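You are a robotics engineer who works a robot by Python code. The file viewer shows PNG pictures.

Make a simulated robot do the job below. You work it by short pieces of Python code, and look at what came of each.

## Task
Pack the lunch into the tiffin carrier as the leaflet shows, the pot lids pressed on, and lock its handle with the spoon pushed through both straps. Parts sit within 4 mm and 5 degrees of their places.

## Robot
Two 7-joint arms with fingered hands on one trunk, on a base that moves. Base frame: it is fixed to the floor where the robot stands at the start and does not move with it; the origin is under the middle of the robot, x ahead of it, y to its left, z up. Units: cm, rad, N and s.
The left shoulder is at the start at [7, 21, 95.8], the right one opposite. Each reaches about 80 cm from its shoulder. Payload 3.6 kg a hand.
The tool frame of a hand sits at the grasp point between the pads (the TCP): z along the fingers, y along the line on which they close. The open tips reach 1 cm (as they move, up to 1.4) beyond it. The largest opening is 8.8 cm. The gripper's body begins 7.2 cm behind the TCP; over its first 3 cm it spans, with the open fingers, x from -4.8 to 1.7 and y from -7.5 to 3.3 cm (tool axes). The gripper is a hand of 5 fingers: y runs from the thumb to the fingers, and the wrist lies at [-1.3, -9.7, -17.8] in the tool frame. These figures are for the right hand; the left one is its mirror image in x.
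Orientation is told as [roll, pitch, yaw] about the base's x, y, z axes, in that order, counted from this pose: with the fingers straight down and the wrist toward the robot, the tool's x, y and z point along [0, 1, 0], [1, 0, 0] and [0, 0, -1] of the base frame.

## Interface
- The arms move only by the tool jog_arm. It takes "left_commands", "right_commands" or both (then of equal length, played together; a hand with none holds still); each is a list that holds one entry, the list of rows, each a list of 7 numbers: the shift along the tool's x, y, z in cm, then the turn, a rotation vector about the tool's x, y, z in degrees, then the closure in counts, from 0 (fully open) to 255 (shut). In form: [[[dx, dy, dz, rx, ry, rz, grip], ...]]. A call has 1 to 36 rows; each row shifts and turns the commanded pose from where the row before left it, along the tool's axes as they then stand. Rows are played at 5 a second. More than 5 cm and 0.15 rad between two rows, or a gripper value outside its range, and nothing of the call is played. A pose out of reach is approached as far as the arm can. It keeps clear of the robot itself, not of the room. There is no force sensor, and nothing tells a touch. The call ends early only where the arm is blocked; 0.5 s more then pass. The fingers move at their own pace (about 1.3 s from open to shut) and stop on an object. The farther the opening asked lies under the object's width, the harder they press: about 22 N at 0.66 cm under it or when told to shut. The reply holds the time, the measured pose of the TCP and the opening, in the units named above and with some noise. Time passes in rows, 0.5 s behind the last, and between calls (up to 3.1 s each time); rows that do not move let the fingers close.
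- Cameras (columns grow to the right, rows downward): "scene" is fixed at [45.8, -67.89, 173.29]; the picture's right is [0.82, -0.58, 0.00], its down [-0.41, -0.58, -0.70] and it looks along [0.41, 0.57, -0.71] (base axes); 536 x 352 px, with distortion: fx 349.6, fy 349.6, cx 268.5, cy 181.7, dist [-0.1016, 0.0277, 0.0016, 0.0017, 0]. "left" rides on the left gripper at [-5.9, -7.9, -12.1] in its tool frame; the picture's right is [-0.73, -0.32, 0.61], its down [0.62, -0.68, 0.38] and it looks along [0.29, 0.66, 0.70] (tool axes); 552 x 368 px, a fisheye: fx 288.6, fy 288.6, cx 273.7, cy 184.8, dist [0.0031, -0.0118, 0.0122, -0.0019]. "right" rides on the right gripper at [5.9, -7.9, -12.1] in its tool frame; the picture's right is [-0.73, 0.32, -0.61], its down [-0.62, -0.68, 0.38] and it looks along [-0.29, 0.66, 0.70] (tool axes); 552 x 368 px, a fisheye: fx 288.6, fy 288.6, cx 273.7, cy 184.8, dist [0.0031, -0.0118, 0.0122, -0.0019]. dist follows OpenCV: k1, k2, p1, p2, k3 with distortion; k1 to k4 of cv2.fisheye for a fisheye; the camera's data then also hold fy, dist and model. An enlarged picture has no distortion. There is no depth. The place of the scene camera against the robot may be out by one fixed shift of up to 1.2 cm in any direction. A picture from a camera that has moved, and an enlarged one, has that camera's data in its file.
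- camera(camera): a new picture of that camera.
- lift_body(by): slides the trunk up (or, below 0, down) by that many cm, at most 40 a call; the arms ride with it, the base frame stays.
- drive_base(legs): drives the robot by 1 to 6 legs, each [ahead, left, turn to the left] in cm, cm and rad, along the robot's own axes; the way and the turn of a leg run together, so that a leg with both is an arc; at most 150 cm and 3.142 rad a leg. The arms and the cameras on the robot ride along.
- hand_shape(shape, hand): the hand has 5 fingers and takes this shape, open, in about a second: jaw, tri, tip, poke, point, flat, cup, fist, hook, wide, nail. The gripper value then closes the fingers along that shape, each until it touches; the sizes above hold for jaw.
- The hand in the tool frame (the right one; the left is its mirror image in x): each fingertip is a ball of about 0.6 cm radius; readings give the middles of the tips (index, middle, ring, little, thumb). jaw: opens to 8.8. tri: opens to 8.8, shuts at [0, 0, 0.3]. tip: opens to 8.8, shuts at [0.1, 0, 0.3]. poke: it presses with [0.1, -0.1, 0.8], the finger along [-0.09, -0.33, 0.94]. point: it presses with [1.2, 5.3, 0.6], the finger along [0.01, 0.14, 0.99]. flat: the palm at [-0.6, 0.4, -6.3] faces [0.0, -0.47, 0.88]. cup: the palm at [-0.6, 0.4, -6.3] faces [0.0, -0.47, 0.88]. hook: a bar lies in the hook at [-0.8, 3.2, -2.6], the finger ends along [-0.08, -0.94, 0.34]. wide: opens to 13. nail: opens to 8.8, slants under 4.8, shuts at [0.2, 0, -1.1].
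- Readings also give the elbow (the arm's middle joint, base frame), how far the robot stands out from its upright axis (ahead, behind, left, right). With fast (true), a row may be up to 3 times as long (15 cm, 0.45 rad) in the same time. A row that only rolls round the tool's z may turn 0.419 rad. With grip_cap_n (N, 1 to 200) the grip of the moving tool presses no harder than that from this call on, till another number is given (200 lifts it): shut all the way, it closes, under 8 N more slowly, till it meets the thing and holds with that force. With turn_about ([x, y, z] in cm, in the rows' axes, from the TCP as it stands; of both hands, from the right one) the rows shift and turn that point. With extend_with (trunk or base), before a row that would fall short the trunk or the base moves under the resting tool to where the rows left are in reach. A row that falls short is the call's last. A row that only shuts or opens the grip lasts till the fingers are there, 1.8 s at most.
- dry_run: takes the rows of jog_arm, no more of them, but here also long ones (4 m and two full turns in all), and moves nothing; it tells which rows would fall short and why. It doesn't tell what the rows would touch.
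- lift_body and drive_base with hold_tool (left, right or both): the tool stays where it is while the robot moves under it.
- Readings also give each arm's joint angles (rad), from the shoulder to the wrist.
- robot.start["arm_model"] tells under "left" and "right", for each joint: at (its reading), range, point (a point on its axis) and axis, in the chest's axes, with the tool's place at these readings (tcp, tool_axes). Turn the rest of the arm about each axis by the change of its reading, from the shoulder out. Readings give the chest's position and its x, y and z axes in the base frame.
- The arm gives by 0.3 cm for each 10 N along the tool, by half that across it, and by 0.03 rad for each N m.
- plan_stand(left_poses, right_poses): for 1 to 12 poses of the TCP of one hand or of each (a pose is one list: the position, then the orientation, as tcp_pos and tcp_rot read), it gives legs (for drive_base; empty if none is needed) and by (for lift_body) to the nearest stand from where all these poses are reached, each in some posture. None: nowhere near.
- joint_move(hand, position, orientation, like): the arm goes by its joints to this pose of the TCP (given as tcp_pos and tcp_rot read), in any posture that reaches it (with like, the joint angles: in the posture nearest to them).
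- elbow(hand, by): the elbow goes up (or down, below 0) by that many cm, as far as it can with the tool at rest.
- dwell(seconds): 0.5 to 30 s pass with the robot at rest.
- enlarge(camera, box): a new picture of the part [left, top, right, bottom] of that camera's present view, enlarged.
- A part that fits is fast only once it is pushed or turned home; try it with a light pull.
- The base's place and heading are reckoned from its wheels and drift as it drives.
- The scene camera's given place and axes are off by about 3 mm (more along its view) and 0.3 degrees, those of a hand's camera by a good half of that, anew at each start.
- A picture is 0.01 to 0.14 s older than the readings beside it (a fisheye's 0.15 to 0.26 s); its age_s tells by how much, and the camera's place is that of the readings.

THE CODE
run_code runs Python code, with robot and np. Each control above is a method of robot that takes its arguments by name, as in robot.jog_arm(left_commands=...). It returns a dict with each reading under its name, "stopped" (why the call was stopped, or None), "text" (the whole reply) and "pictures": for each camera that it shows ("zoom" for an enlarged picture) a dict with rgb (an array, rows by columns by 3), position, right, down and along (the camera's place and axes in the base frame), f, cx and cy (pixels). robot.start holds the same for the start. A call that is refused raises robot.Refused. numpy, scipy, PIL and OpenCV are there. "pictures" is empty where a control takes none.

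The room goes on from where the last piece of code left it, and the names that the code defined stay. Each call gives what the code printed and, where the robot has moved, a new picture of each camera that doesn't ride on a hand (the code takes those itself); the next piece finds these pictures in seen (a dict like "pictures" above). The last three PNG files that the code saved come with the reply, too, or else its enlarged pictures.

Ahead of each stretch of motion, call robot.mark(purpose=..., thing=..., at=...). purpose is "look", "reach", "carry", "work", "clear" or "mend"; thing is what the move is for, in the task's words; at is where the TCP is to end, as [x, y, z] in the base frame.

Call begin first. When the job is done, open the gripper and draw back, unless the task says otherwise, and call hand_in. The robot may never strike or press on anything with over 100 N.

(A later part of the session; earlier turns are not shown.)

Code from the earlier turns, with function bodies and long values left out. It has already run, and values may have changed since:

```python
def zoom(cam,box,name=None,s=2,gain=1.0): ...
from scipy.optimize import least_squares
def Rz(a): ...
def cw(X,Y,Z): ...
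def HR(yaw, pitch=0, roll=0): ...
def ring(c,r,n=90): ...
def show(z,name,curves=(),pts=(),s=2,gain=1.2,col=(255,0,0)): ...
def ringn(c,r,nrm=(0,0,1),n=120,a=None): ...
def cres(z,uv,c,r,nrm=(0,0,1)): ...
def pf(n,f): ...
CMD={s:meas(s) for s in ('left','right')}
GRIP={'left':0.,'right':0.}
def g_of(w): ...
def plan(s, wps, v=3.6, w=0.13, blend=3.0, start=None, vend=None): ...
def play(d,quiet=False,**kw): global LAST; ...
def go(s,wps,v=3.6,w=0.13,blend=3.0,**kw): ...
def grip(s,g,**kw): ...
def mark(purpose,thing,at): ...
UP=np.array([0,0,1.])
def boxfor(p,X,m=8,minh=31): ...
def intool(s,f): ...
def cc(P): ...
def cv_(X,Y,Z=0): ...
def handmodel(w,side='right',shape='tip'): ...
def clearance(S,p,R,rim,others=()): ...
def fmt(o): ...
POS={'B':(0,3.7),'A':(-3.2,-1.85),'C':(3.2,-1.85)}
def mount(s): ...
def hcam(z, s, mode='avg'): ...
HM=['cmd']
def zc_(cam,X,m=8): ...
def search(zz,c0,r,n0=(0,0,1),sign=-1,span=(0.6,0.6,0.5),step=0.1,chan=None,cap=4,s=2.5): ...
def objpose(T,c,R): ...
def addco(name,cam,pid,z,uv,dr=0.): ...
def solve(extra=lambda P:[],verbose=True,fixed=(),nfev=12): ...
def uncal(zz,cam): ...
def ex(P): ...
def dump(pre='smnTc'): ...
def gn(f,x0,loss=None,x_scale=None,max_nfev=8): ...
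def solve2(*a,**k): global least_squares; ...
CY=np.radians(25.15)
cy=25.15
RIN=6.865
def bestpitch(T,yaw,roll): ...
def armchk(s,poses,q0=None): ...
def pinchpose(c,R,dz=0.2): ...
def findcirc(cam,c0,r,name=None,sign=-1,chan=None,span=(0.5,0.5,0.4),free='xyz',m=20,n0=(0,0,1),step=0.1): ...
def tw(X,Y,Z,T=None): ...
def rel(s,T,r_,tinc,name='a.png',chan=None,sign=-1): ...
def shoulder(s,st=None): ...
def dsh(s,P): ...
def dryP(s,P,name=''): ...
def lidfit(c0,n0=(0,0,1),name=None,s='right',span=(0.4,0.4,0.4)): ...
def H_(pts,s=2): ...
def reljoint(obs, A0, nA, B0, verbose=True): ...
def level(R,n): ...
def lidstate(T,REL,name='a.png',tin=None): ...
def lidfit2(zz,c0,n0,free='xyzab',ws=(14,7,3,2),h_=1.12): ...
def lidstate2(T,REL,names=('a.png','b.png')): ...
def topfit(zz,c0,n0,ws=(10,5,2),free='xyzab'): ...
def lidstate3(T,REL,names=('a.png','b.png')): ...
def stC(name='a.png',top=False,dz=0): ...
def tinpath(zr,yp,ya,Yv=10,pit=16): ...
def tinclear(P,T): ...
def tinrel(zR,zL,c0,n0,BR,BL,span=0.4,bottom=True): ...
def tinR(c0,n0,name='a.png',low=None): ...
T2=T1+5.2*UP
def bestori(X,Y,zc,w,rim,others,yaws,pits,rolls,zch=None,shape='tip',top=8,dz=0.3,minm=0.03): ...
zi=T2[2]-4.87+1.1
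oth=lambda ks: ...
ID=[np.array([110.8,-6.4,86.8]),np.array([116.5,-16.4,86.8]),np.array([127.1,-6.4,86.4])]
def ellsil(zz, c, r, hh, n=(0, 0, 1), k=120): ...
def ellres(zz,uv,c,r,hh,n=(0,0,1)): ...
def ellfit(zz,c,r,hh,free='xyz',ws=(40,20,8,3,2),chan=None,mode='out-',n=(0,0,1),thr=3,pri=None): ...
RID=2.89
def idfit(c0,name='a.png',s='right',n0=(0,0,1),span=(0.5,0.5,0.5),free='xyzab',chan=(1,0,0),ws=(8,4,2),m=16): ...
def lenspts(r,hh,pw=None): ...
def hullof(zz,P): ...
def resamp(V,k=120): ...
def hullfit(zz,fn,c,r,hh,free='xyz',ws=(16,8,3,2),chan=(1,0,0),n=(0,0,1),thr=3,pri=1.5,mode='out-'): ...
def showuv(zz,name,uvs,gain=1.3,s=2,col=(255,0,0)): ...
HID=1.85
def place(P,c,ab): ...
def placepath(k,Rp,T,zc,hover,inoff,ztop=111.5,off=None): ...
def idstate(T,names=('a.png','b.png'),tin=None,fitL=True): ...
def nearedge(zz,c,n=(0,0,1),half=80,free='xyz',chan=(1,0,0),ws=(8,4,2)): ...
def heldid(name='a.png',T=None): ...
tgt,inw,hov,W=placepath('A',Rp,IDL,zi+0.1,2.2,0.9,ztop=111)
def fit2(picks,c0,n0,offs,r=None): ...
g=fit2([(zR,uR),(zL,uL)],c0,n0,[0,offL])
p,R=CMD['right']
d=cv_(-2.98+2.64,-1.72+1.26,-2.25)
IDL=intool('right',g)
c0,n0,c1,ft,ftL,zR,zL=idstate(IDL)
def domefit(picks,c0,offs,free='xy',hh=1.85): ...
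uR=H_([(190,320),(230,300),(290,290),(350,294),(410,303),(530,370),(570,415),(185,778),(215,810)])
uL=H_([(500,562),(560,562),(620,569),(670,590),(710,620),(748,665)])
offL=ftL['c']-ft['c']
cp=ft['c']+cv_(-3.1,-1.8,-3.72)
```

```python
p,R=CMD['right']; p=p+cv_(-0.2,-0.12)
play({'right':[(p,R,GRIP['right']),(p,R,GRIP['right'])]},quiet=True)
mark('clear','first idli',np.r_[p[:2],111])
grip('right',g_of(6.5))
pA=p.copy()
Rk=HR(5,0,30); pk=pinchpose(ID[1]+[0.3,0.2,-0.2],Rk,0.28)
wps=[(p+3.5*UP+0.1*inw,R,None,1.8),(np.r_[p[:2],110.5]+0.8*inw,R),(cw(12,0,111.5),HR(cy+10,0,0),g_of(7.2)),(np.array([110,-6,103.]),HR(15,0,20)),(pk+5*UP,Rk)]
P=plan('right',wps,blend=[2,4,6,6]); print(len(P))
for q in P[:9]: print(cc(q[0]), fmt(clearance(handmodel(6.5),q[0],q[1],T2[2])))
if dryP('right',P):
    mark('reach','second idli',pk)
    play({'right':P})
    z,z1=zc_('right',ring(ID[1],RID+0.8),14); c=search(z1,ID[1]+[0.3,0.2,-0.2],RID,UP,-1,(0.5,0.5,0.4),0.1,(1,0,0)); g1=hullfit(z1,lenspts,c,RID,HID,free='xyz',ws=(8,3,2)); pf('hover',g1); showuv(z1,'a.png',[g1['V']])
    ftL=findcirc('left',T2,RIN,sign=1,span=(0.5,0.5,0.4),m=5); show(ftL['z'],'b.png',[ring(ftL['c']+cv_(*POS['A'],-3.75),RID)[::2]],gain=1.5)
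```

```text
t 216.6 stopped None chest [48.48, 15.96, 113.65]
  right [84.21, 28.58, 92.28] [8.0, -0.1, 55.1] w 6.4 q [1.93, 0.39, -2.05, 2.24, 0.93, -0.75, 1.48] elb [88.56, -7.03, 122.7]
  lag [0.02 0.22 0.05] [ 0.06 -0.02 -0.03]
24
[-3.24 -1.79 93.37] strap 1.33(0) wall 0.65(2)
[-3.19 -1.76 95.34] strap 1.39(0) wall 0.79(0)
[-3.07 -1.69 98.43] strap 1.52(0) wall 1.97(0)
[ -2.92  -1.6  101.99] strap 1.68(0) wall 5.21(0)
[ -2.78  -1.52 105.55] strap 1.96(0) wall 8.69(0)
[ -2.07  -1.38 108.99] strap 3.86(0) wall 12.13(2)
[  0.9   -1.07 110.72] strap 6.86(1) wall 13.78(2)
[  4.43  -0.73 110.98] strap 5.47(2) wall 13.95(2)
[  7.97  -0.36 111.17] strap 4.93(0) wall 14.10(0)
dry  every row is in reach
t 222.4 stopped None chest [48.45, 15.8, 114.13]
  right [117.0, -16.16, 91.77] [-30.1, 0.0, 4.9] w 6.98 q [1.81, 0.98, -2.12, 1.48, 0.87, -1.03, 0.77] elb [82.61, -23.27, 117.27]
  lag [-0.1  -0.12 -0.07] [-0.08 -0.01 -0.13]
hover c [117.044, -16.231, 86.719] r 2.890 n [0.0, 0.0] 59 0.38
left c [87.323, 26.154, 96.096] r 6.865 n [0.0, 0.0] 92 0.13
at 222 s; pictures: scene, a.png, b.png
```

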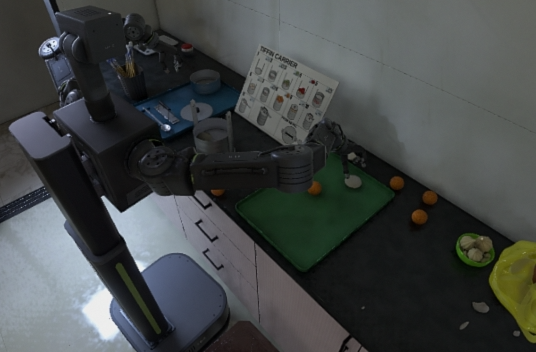

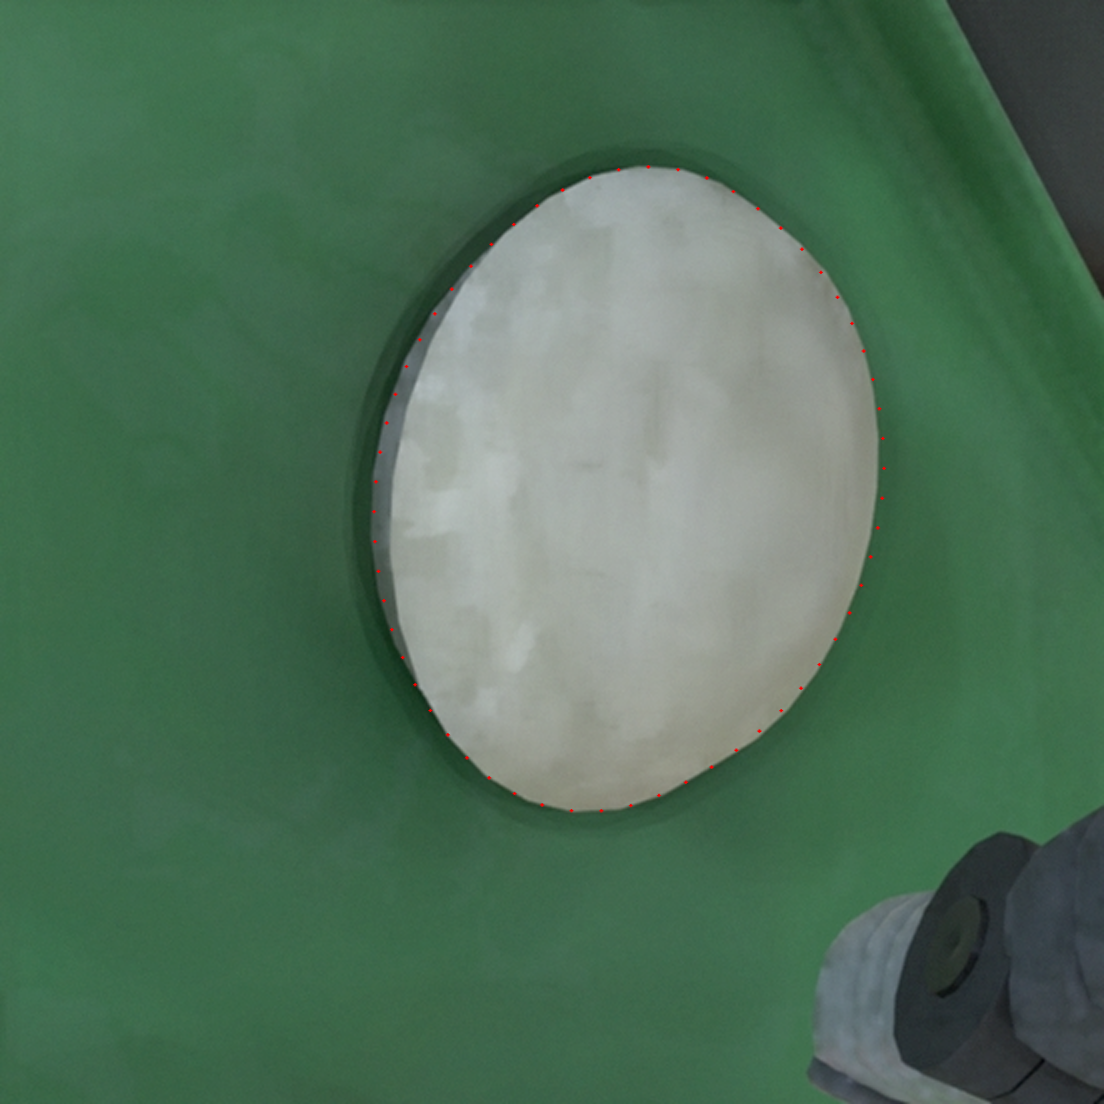

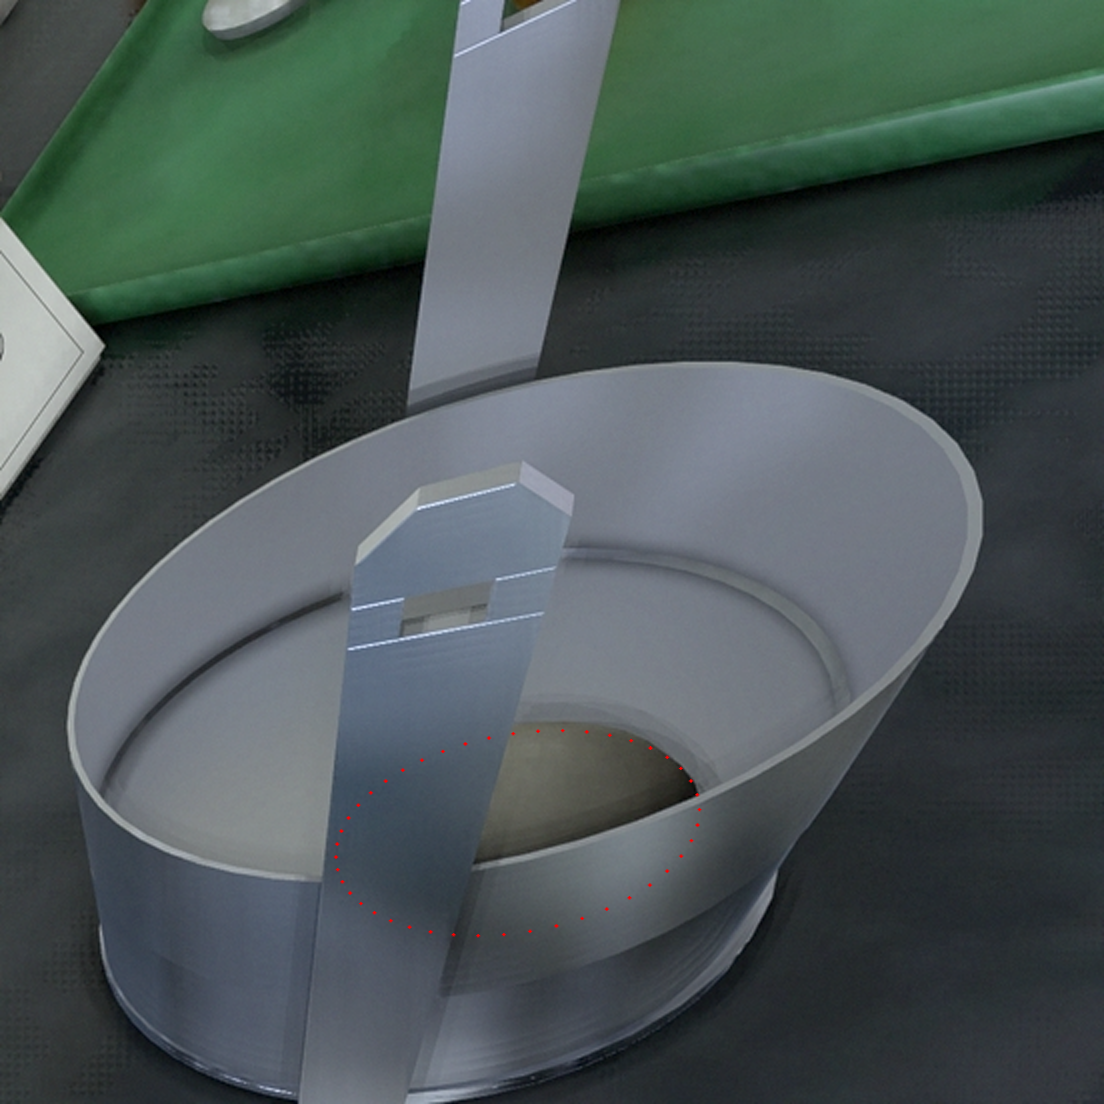

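```python
for k,yaws,rolls,ot in (('C',range(-45,5,5),range(5,41,5),'A'),('B',range(65,115,5),range(25,56,5),'AC')):
  for shape in ('tip','tri'):
    S=handmodel(6.3,'right',shape); print(k,shape)
    for rl in rolls:
        best=[]
        for yw in yaws:
            R=HR(cy+yw,0,rl); p=pinchpose(tw(*POS[k],zi-0.2),R,0.3); c=clearance(S,p,R,T2[2],[(POS[j][0]-0.1,POS[j][1]+0.18,T2[2]-4.87+1.6,2.7) for j in ot])
            best.append((min(c['strap'][0]-0.3,c['wall'][0],c['other'][0]+0.1),yw,fmt(c)))
        print('  roll',rl,'%.2f yaw %d %s'%max(best))
```

```text
C tip
  roll 5 -0.67 yaw -5 strap -0.32(3) wall -0.67(1) other 3.65(2)
  roll 10 -0.40 yaw -5 strap -0.03(1) wall -0.40(1) other 3.53(2)
  roll 15 -0.24 yaw -10 strap 0.14(1) wall -0.24(1) other 3.09(2)
  roll 20 0.09 yaw -10 strap 0.46(1) wall 0.09(2) other 2.95(2)
  roll 25 0.30 yaw -15 strap 0.68(1) wall 0.30(1) other 2.46(2)
  roll 30 0.55 yaw -20 strap 0.93(1) wall 0.55(1) other 1.96(2)
  roll 35 0.69 yaw -20 strap 0.99(4) wall 0.81(2) other 1.73(2)
  roll 40 0.62 yaw -15 strap 1.05(4) wall 0.62(2) other 1.66(2)
C tri
  roll 5 -0.67 yaw -5 strap -0.32(3) wall -0.67(1) other 3.65(2)
  roll 10 -0.40 yaw -5 strap -0.03(1) wall -0.40(1) other 3.53(2)
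  roll 15 -0.24 yaw -10 strap 0.14(1) wall -0.24(1) other 3.09(2)
  roll 20 0.09 yaw -10 strap 0.46(1) wall 0.09(2) other 2.95(2)
  roll 25 0.30 yaw -15 strap 0.68(1) wall 0.30(1) other 2.46(2)
  roll 30 0.55 yaw -20 strap 0.93(1) wall 0.55(1) other 1.96(2)
  roll 35 0.69 yaw -20 strap 0.99(4) wall 0.81(2) other 1.73(2)
  roll 40 0.62 yaw -15 strap 1.05(4) wall 0.62(2) other 1.66(2)
B tip
  roll 25 -0.67 yaw 65 strap 0.33(4) wall -0.67(1) other 0.16(2)
  roll 30 -0.27 yaw 70 strap 0.68(4) wall -0.27(1) other 0.24(2)
  roll 35 0.15 yaw 75 strap 0.80(4) wall 0.15(1) other 0.35(2)
  roll 40 0.41 yaw 80 strap 0.84(4) wall 0.41(0) other 0.44(2)
  roll 45 0.51 yaw 85 strap 0.81(4) wall 0.63(0) other 0.50(2)
  roll 50 0.41 yaw 85 strap 1.62(4) wall 0.64(0) other 0.31(2)
  roll 55 0.18 yaw 85 strap 2.28(2) wall 0.57(3) other 0.08(2)
B tri
  roll 25 -0.67 yaw 65 strap 0.33(4) wall -0.67(1) other 0.16(2)
  roll 30 -0.38 yaw 75 strap -0.08(4) wall -0.25(0) other 0.49(2)
  roll 35 -0.22 yaw 75 strap 0.80(4) wall -0.22(0) other 0.35(2)
  roll 40 0.00 yaw 80 strap 0.84(4) wall 0.00(0) other 0.44(2)
  roll 45 0.24 yaw 85 strap 0.81(4) wall 0.24(0) other 0.40(0)
  roll 50 0.25 yaw 85 strap 1.62(4) wall 0.28(0) other 0.15(0)
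  roll 55 -0.02 yaw 80 strap 2.21(0) wall 0.12(0) other -0.12(2)
at 222 s; pictures: none, as the robot has not moved
```

```python
LAST=robot.hand_shape(shape='tri',hand='right'); GRIP['right']=0; print(LAST['right_grip_width'],LAST['right_fingertips'])
I2=g1['c']; Rk=HR(8,0,12); pk=pinchpose(I2-0.6*UP,Rk,0.28)
mark('reach','second idli',pk)
go('right',[(pk+2.4*UP,Rk,g_of(7.2)),(pk,Rk,None,1.0)],v=2.0,blend=1)
print(LAST['right_fingertips'])
z,z1=zc_('right',ring(I2,RID+0.5),16); g1=hullfit(z1,lenspts,I2-0.3*UP,RID,1.9,free='xyz'); pf('down',g1); print(intool('right',g1)); showuv(z1,'a.png',[g1['V']])
p,R=CMD['right']; tips=np.array(LAST['right_fingertips'])[[0,1,4]]@R.T+p
z,zs2=zc_('scene',ring(I2,5),3); show(zs2,'b.png',[ring(g1['c'],RID)[::3]],pts=tips,gain=1.6)
z,zl2=zc_('left',ring(I2,6),4); show(zl2,'c.png',[ring(g1['c'],RID)[::3]],pts=tips,gain=1.5)
```

```text
7.99 [[0.72, 4.99, 0.14], [-0.64, 4.54, 0.29], [-2.12, -0.47, -4.65], [-3.11, -0.56, -5.2], [0.04, -4.98, 0.07]]
t 225.2 stopped None chest [48.29, 15.83, 114.12]
  right [117.12, -15.95, 86.35] [-12.2, -0.2, 8.1] w 7.26 q [1.66, 1.05, -2.04, 1.37, 1.11, -0.7, 0.63] elb [81.46, -24.83, 114.37]
  lag [ 0.08  0.22 -0.04] [-0.18 -0.2   0.08]
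[[0.76, 4.43, 0.28], [-0.8, 4.27, 0.37], [-2.09, -0.51, -4.54], [-3.08, -0.69, -5.17], [0.05, -4.17, 0.38]]
down c [117.298, -16.726, 86.202] r 2.890 n [0.0, 0.0] 32 0.36
(array([-0.53,  0.18,  0.31]), array([-0.21,  0.  , -0.98]))
at 225 s; pictures: scene, a.png, b.png, c.png
```

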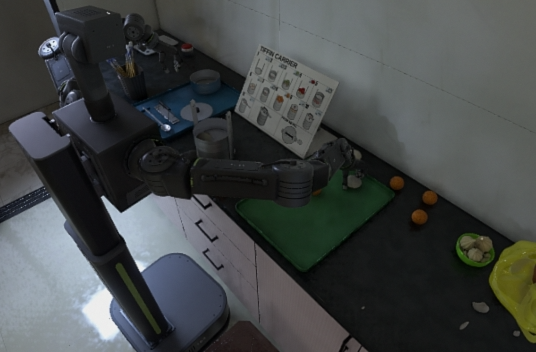

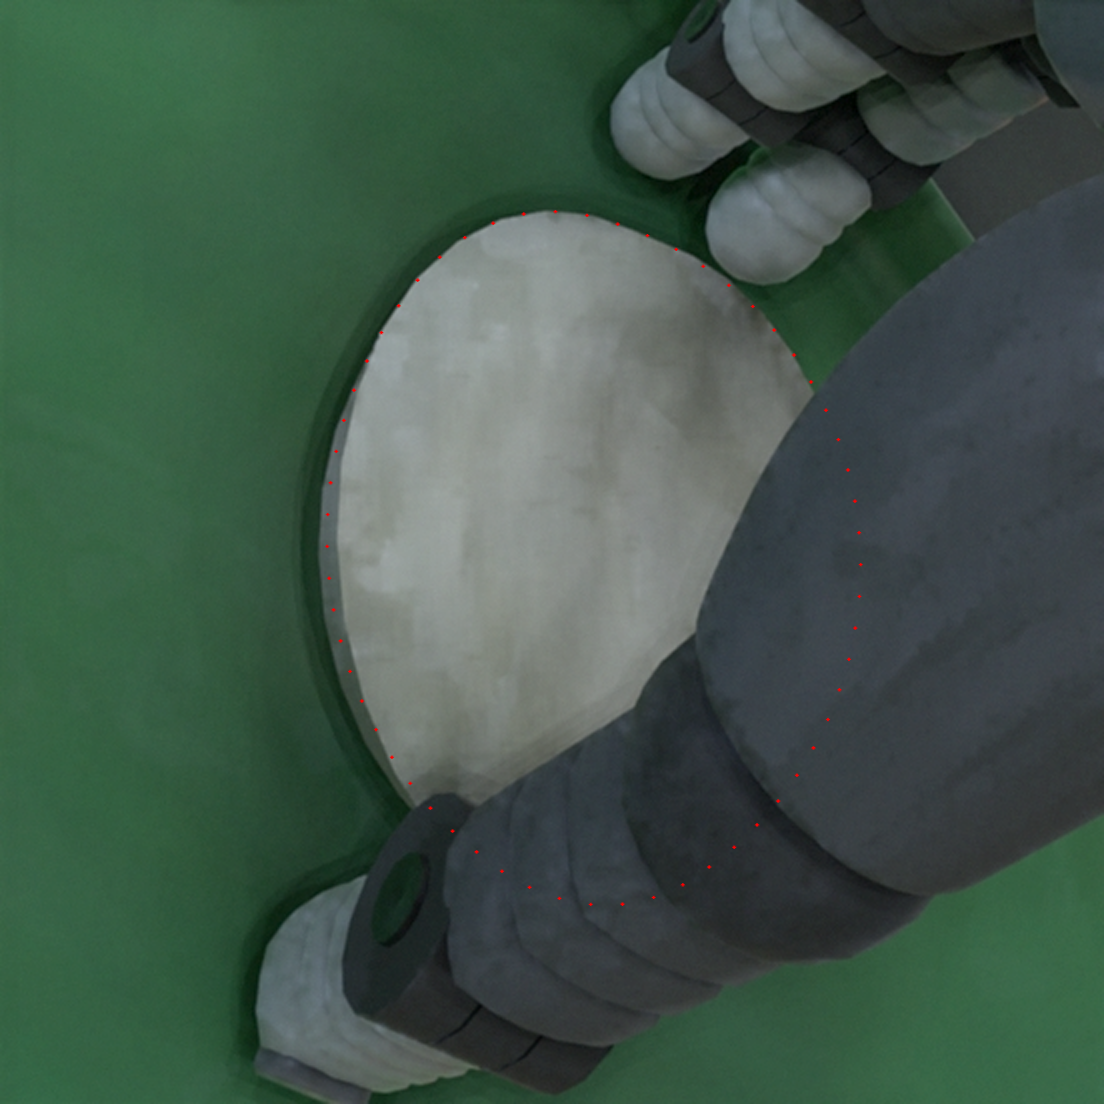

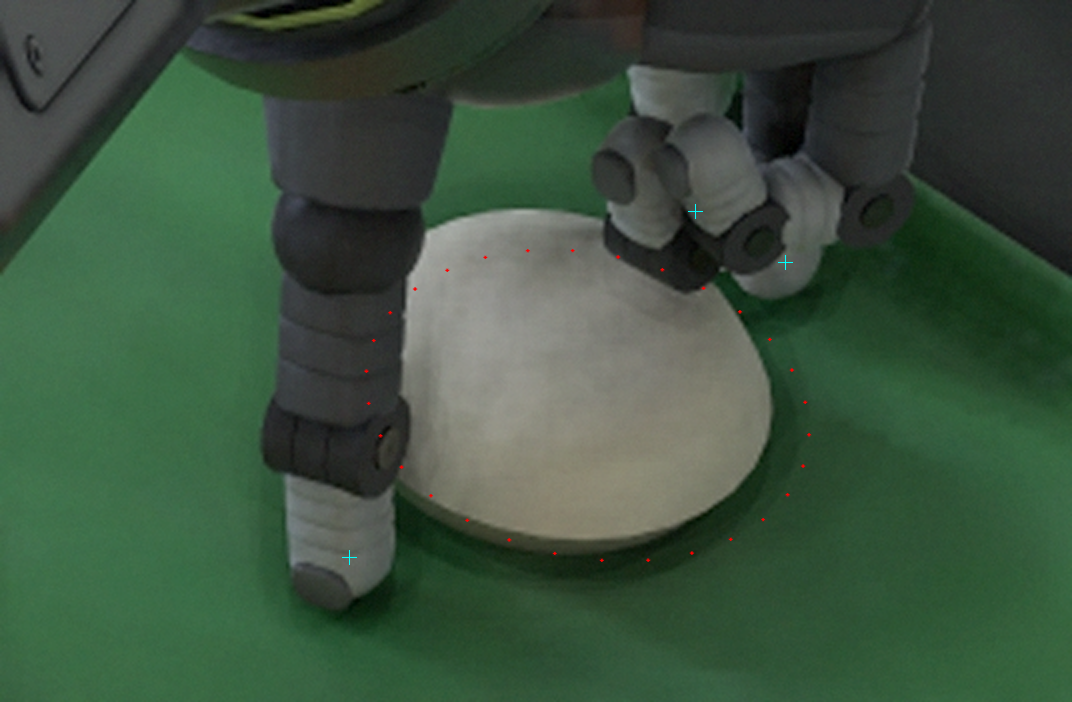

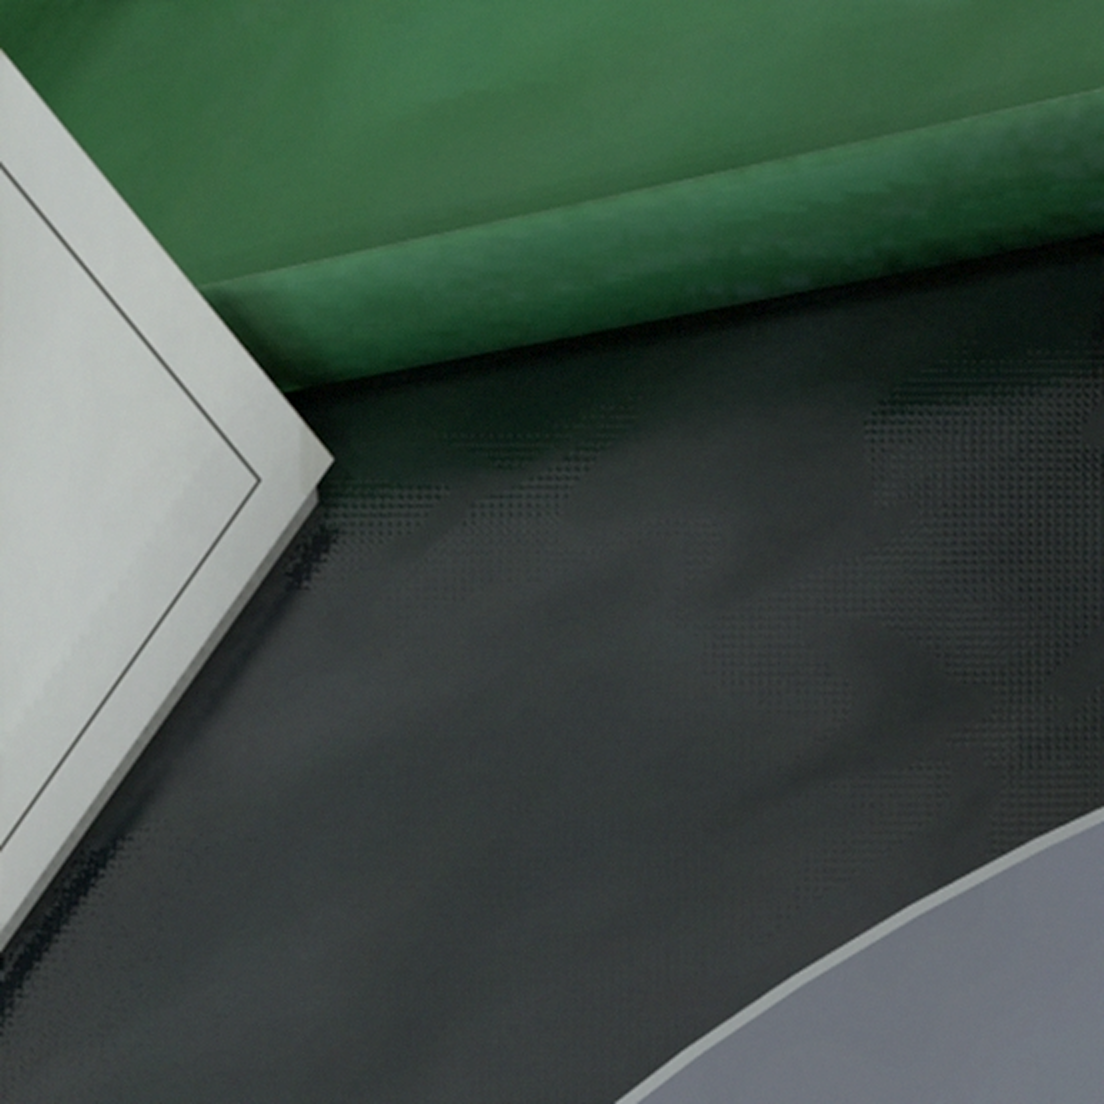

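```python
uR=H_([(385,325),(362,385),(347,445),(339,500),(339,560),(345,620),(360,680),(380,735),(405,788)])
uS=H_([(400,478),(440,508),(490,527),(550,540),(610,540),(660,531),(700,513),(740,482),(765,440),(772,405)])
def lev2(picks,c0):
    o=least_squares(lambda x:np.concatenate([cres(z,uv,x,RID)*w for z,uv,w in picks]),c0,loss='soft_l1'); return o.x,o.fun
for off in ((0,0),(-4,0)):
    c,e=lev2([(z1,uR,1),(zs2,uS-np.array(off),1)],I2); print(c,intool('right',dict(c=c,n=UP))[0],e.round(1),'tips below edge',c[2]-tips[:,2])
```

```text
[116.79 -16.5   86.77] [-0.36 -0.29 -0.31] [ 1.6  0.  -0.3  0.2 -0.3 -0.4 -1.4 -2.2 -2.1  1.5  3.4  2.7  2.6  1.6  0.9 -0.7 -2.  -3.  -2.4] tips below edge [0.81 0.57 0.76]
[116.86 -16.52  86.7 ] [-0.37 -0.22 -0.24] [ 0.9 -0.4 -0.5  0.2  0.   0.2 -0.6 -1.  -0.7 -0.4  1.7  1.2  1.4  0.8  0.6 -0.6 -1.2 -1.4 -0.3] tips below edge [0.74 0.5  0.69]
at 225 s; pictures: none, as the robot has not moved
```

```python
p,R=CMD['right']; pk=p+(R@[-0.3,-0.22,0])*[1,1,0]+0.08*UP
play({'right':[(pk,R,GRIP['right']),(pk,R,GRIP['right']),(pk,R,g_of(5.0))]},grip_cap_n=4)
print(LAST['right_fingertips'])
boxR=boxfor(hcam(robot.camera(camera='right')['pictures']['right'],'right',HM[0]),ring(pk,3.6),16)
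r0=zoom('right',boxR,'a.png',gain=1.3)
mark('carry','second idli',tw(*POS['C'],zi))
go('right',[(pk+1.8*UP,R)],v=0.9)
print(LAST['right_fingertips'])
r1=zoom('right',boxR,'b.png',gain=1.3)
p,R=CMD['right']; tips=np.array(LAST['right_fingertips'])[[0,1,4]]@R.T+p
z,zs2=zc_('scene',ring(p,5),3); show(zs2,'c.png',[],pts=tips,gain=1.6)
```

```text
t 227.2 stopped None chest [48.33, 15.85, 114.12]
  right [117.11, -16.25, 86.44] [-12.2, -0.3, 8.1] w 5.26 q [1.66, 1.06, -2.04, 1.37, 1.11, -0.7, 0.63] elb [80.85, -25.14, 114.49]
  lag [ 0.25  0.24 -0.03] [-0.16 -0.31  0.08]
[[0.7, 3.68, 0.25], [-0.8, 3.31, 0.31], [-2.15, -0.53, -5.2], [-2.94, -0.6, -5.63], [0.08, -3.02, 0.23]]
t 228.5 stopped None chest [48.44, 15.79, 114.13]
  right [116.91, -16.26, 88.13] [-12.3, 0.0, 8.1] w 5.0 q [1.7, 1.08, -2.03, 1.4, 1.13, -0.75, 0.6] elb [80.75, -25.41, 114.85]
  lag [ 0.05  0.23 -0.14] [-0.26 -0.04  0.14]
[[0.71, 3.19, 0.34], [-0.81, 3.09, 0.31], [-2.09, -0.46, -4.9], [-3.1, -0.72, -5.29], [-0.05, -3.19, 0.27]]
at 228 s; pictures: scene, a.png, b.png, c.png
```

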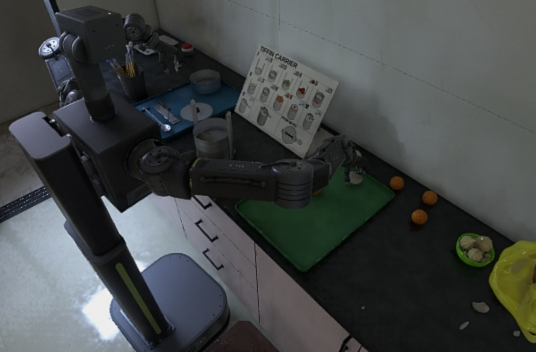

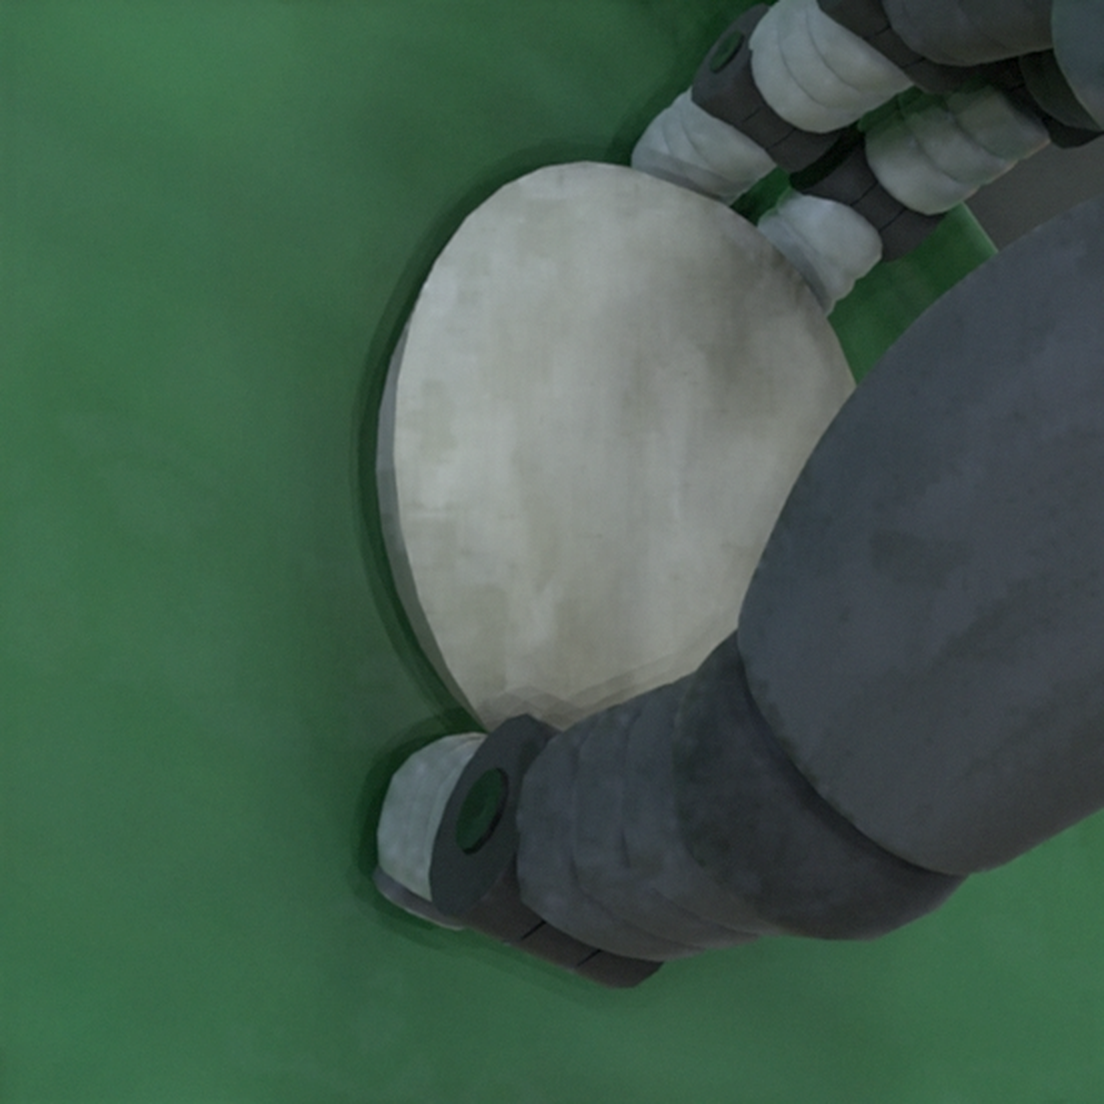

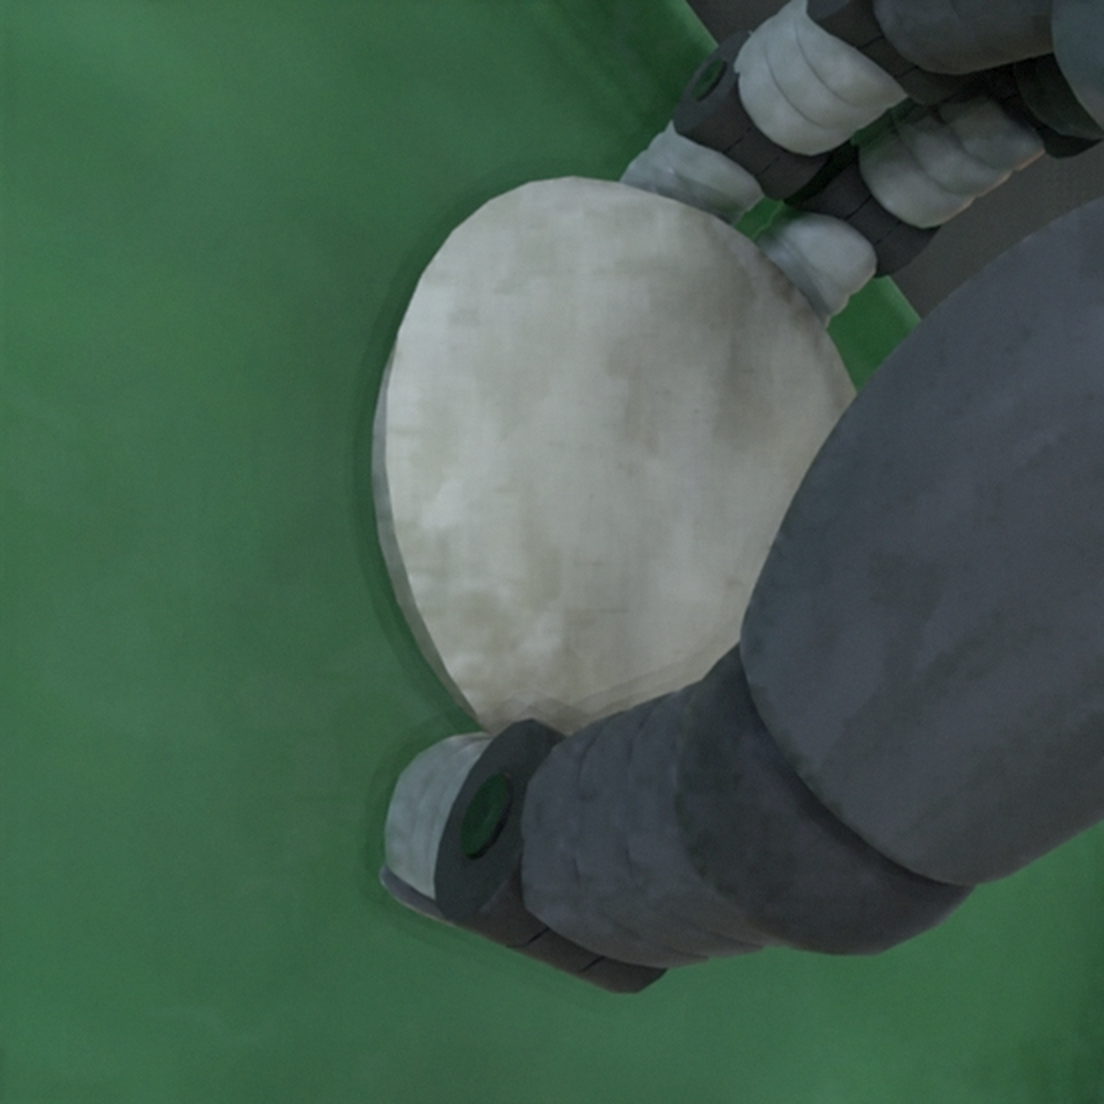

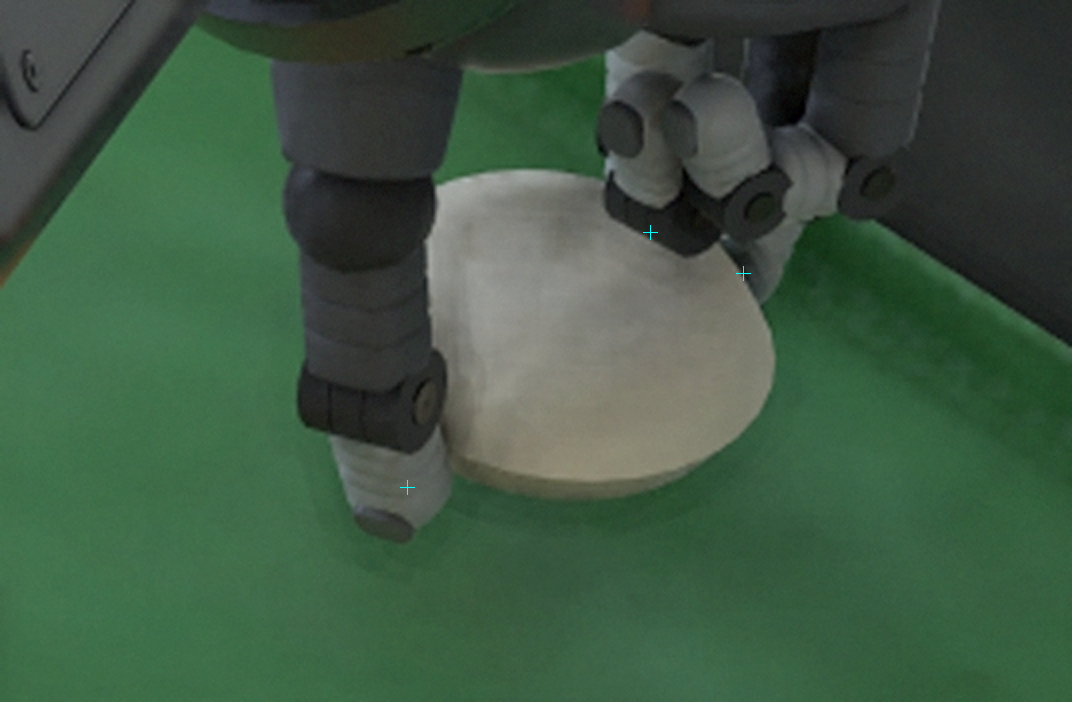

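```python
z,z1=zc_('right',ring(CMD['right'][0],3.6),16); r1c=hcam(r1,'right',HM[0])
uR=H_([(420,280),(398,335),(387,400),(385,460),(392,525),(412,600),(440,665),(478,722)]); uS=H_([(450,452),(490,468),(540,478),(600,480),(650,476),(700,463),(735,440),(762,405),(775,360)])
p,R=CMD['right']; g=fit2([(r1c,uR),(zs2,uS+[4,0])],p+0.3*UP,UP,[0,0],r=2.86); pf('held',g); IDL=intool('right',g); print(IDL)
Rp=HR(cy-16,0,25)
tgt,inw,hov,W=placepath('C',Rp,IDL,zi+0.2,2.3,0.5,ztop=111,off=cv_(-0.8,-0.2))
wps=[(np.array([109,-6,102.]),HR(12,0,12)),(cw(12,0,111),HR(cy-14,0,18))]+W
P=plan('right',wps,v=3.0,blend=[8,5,4,2]); print(len(P))
for q in P[-10:]: print(cc(q[0]), fmt(clearance(handmodel(5.0,'right','tri'),q[0],q[1],T2[2])))
if dryP('right',P):
    mark('carry','second idli',objpose(IDL,tgt,Rp))
    play({'right':P})
    c0,n0,c1,ft,ftL,zR,zL=idstate(IDL)
```

```text
held c [117.197, -16.349, 88.42] r 2.860 n [-0.007, -0.034] 20 0.79
(array([ 0.06,  0.36, -0.16]), array([-0.24, -0.01, -0.97]))
26
[ 10.78  -0.22 110.78] strap 5.10(2) wall 14.18(2)
[  7.87  -0.81 110.99] strap 4.27(0) wall 13.81(0)
[  4.94  -1.39 110.94] strap 4.45(0) wall 13.72(0)
[  2.51  -1.87 109.48] strap 4.26(0) wall 12.56(2)
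[  2.    -1.97 106.58] strap 3.11(0) wall 9.70(2)
[  2.07  -1.95 103.6 ] strap 2.00(1) wall 6.79(2)
[  2.15  -1.93 100.61] strap 1.50(1) wall 3.95(2)
[ 2.26 -1.9  97.77] strap 1.38(1) wall 1.64(2)
[ 2.54 -1.83 95.72] strap 1.10(1) wall 1.10(2)
[ 2.69 -1.79 94.79] strap 0.95(1) wall 1.04(2)
dry  every row is in reach
t 234.3 stopped None chest [48.35, 15.9, 113.91]
  right [86.68, 22.93, 94.86] [-25.3, 0.0, 9.2] w 5.0 q [2.23, -0.1, -2.13, 2.08, 1.49, -1.4, 1.95] elb [82.55, 6.89, 131.33]
  lag [-0.05 -0.03  0.07] [-0.26 -0.04  0.07]
right c [87.651, 26.141, 96.107] r 6.865 n [0.0, 0.0] 62 0.23
left c [87.344, 26.055, 96.124] r 6.865 n [0.0, 0.0] 76 0.13
by pose [ 2.46 -1.81 -1.2 ]
at 234 s; pictures: scene, a.png, b.png
```

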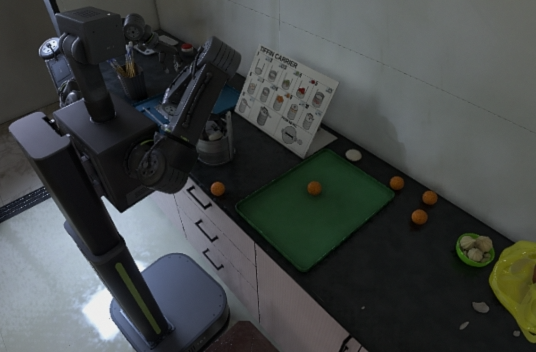

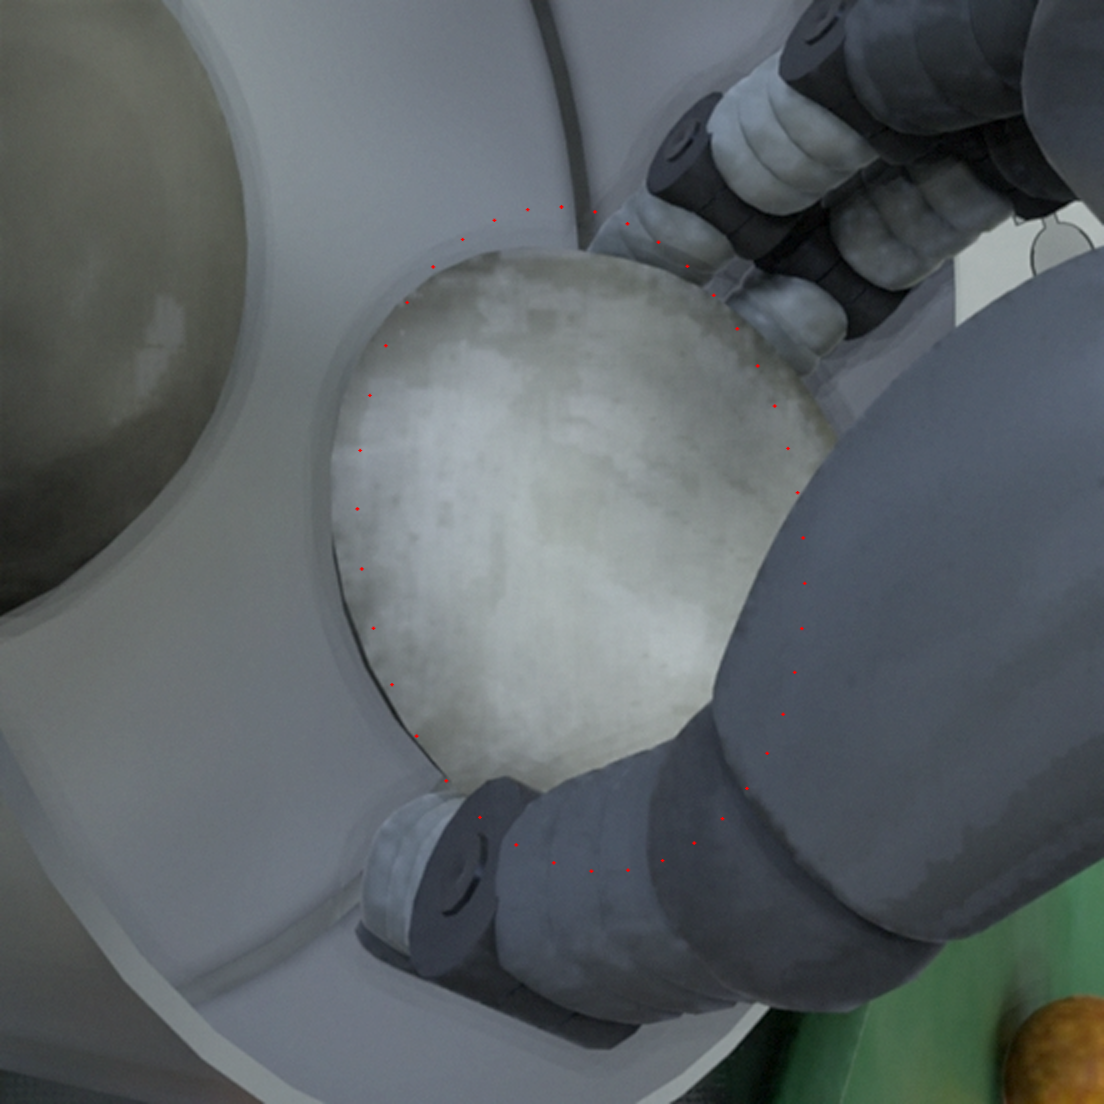

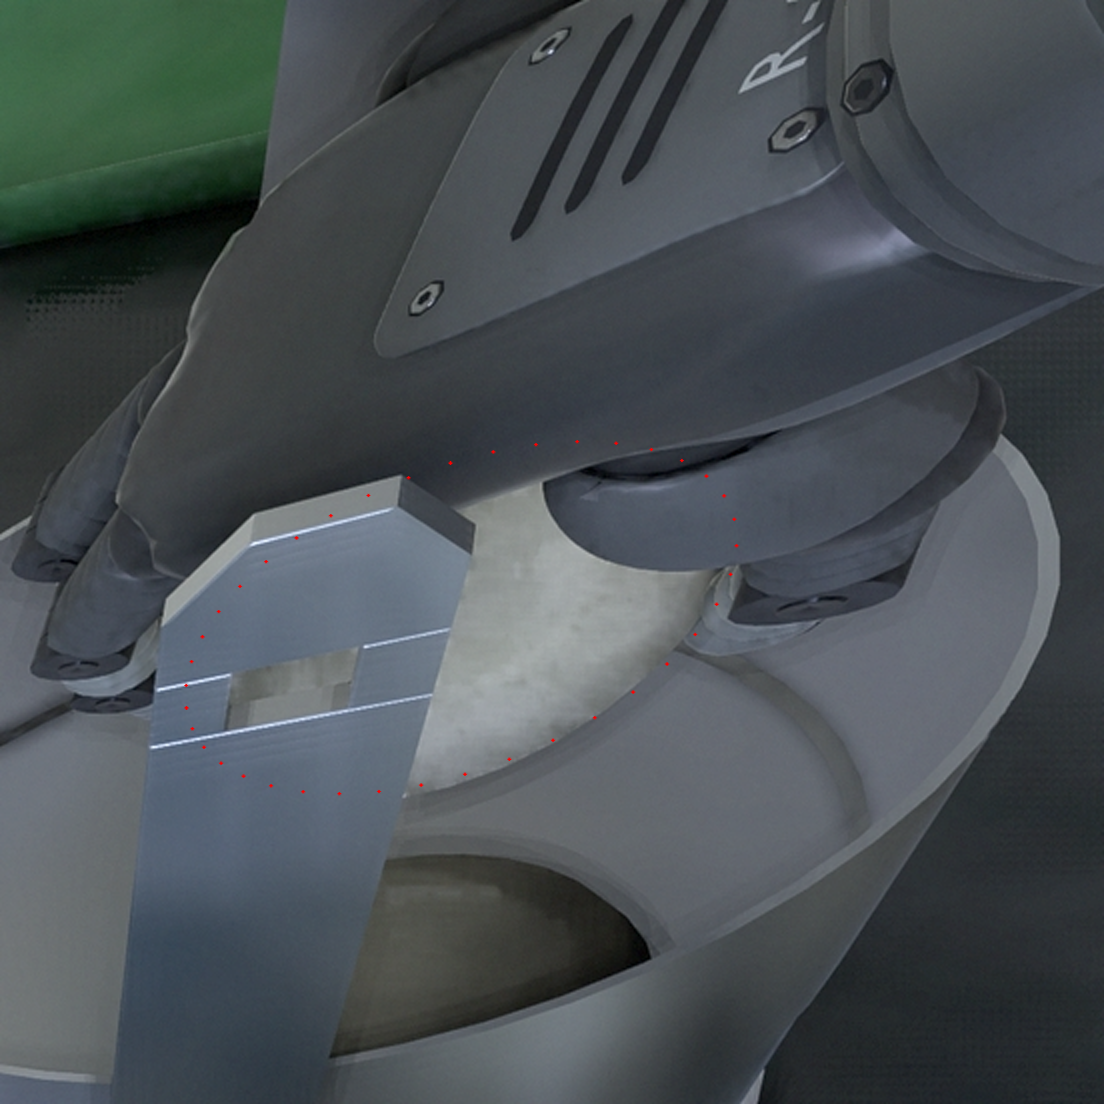

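```python
uR=H_([(450,268),(400,305),(360,360),(338,420),(331,490),(336,555),(352,620),(385,690),(440,765)])
uL=H_([(405,797),(450,785),(500,767),(550,740),(600,707),(650,665),(685,625),(715,575)])
offL=ftL['c']-ft['c']
g=fit2([(zR,uR),(zL,uL)],c0,n0,[0,offL],r=2.87); pf('idli',g); IDL=intool('right',g); print(IDL,'tilt',np.degrees(np.arccos(g['n'][2])),cv_(0,0,0)+(g['n']@Rz(CY))[[1,0,2]]*[-1,1,1],'rel',cc(g['c'])-cc(ft['c']))
cp=ft['c']+cv_(*POS['A'],-3.7)
z,zA=zc_('right',ring(cp,3.6),12)
show(zA,'a.png',[ring(cp,RID)[::2]],gain=1.5); show(zR,'b.png',[ringn(g['c'],2.87,g['n'])[::2]],gain=1.3)
```

```text
idli c [87.233, 22.873, 94.829] r 2.870 n [-0.053, 0.465] 20 0.34
(array([-0.17,  0.48,  0.03]), array([ 0.05,  0.02, -1.  ])) tilt 27.938050679283354 [-0.44  0.15  0.88] rel [ 2.78 -1.77 -1.28]
at 234 s; pictures: a.png, b.png
```

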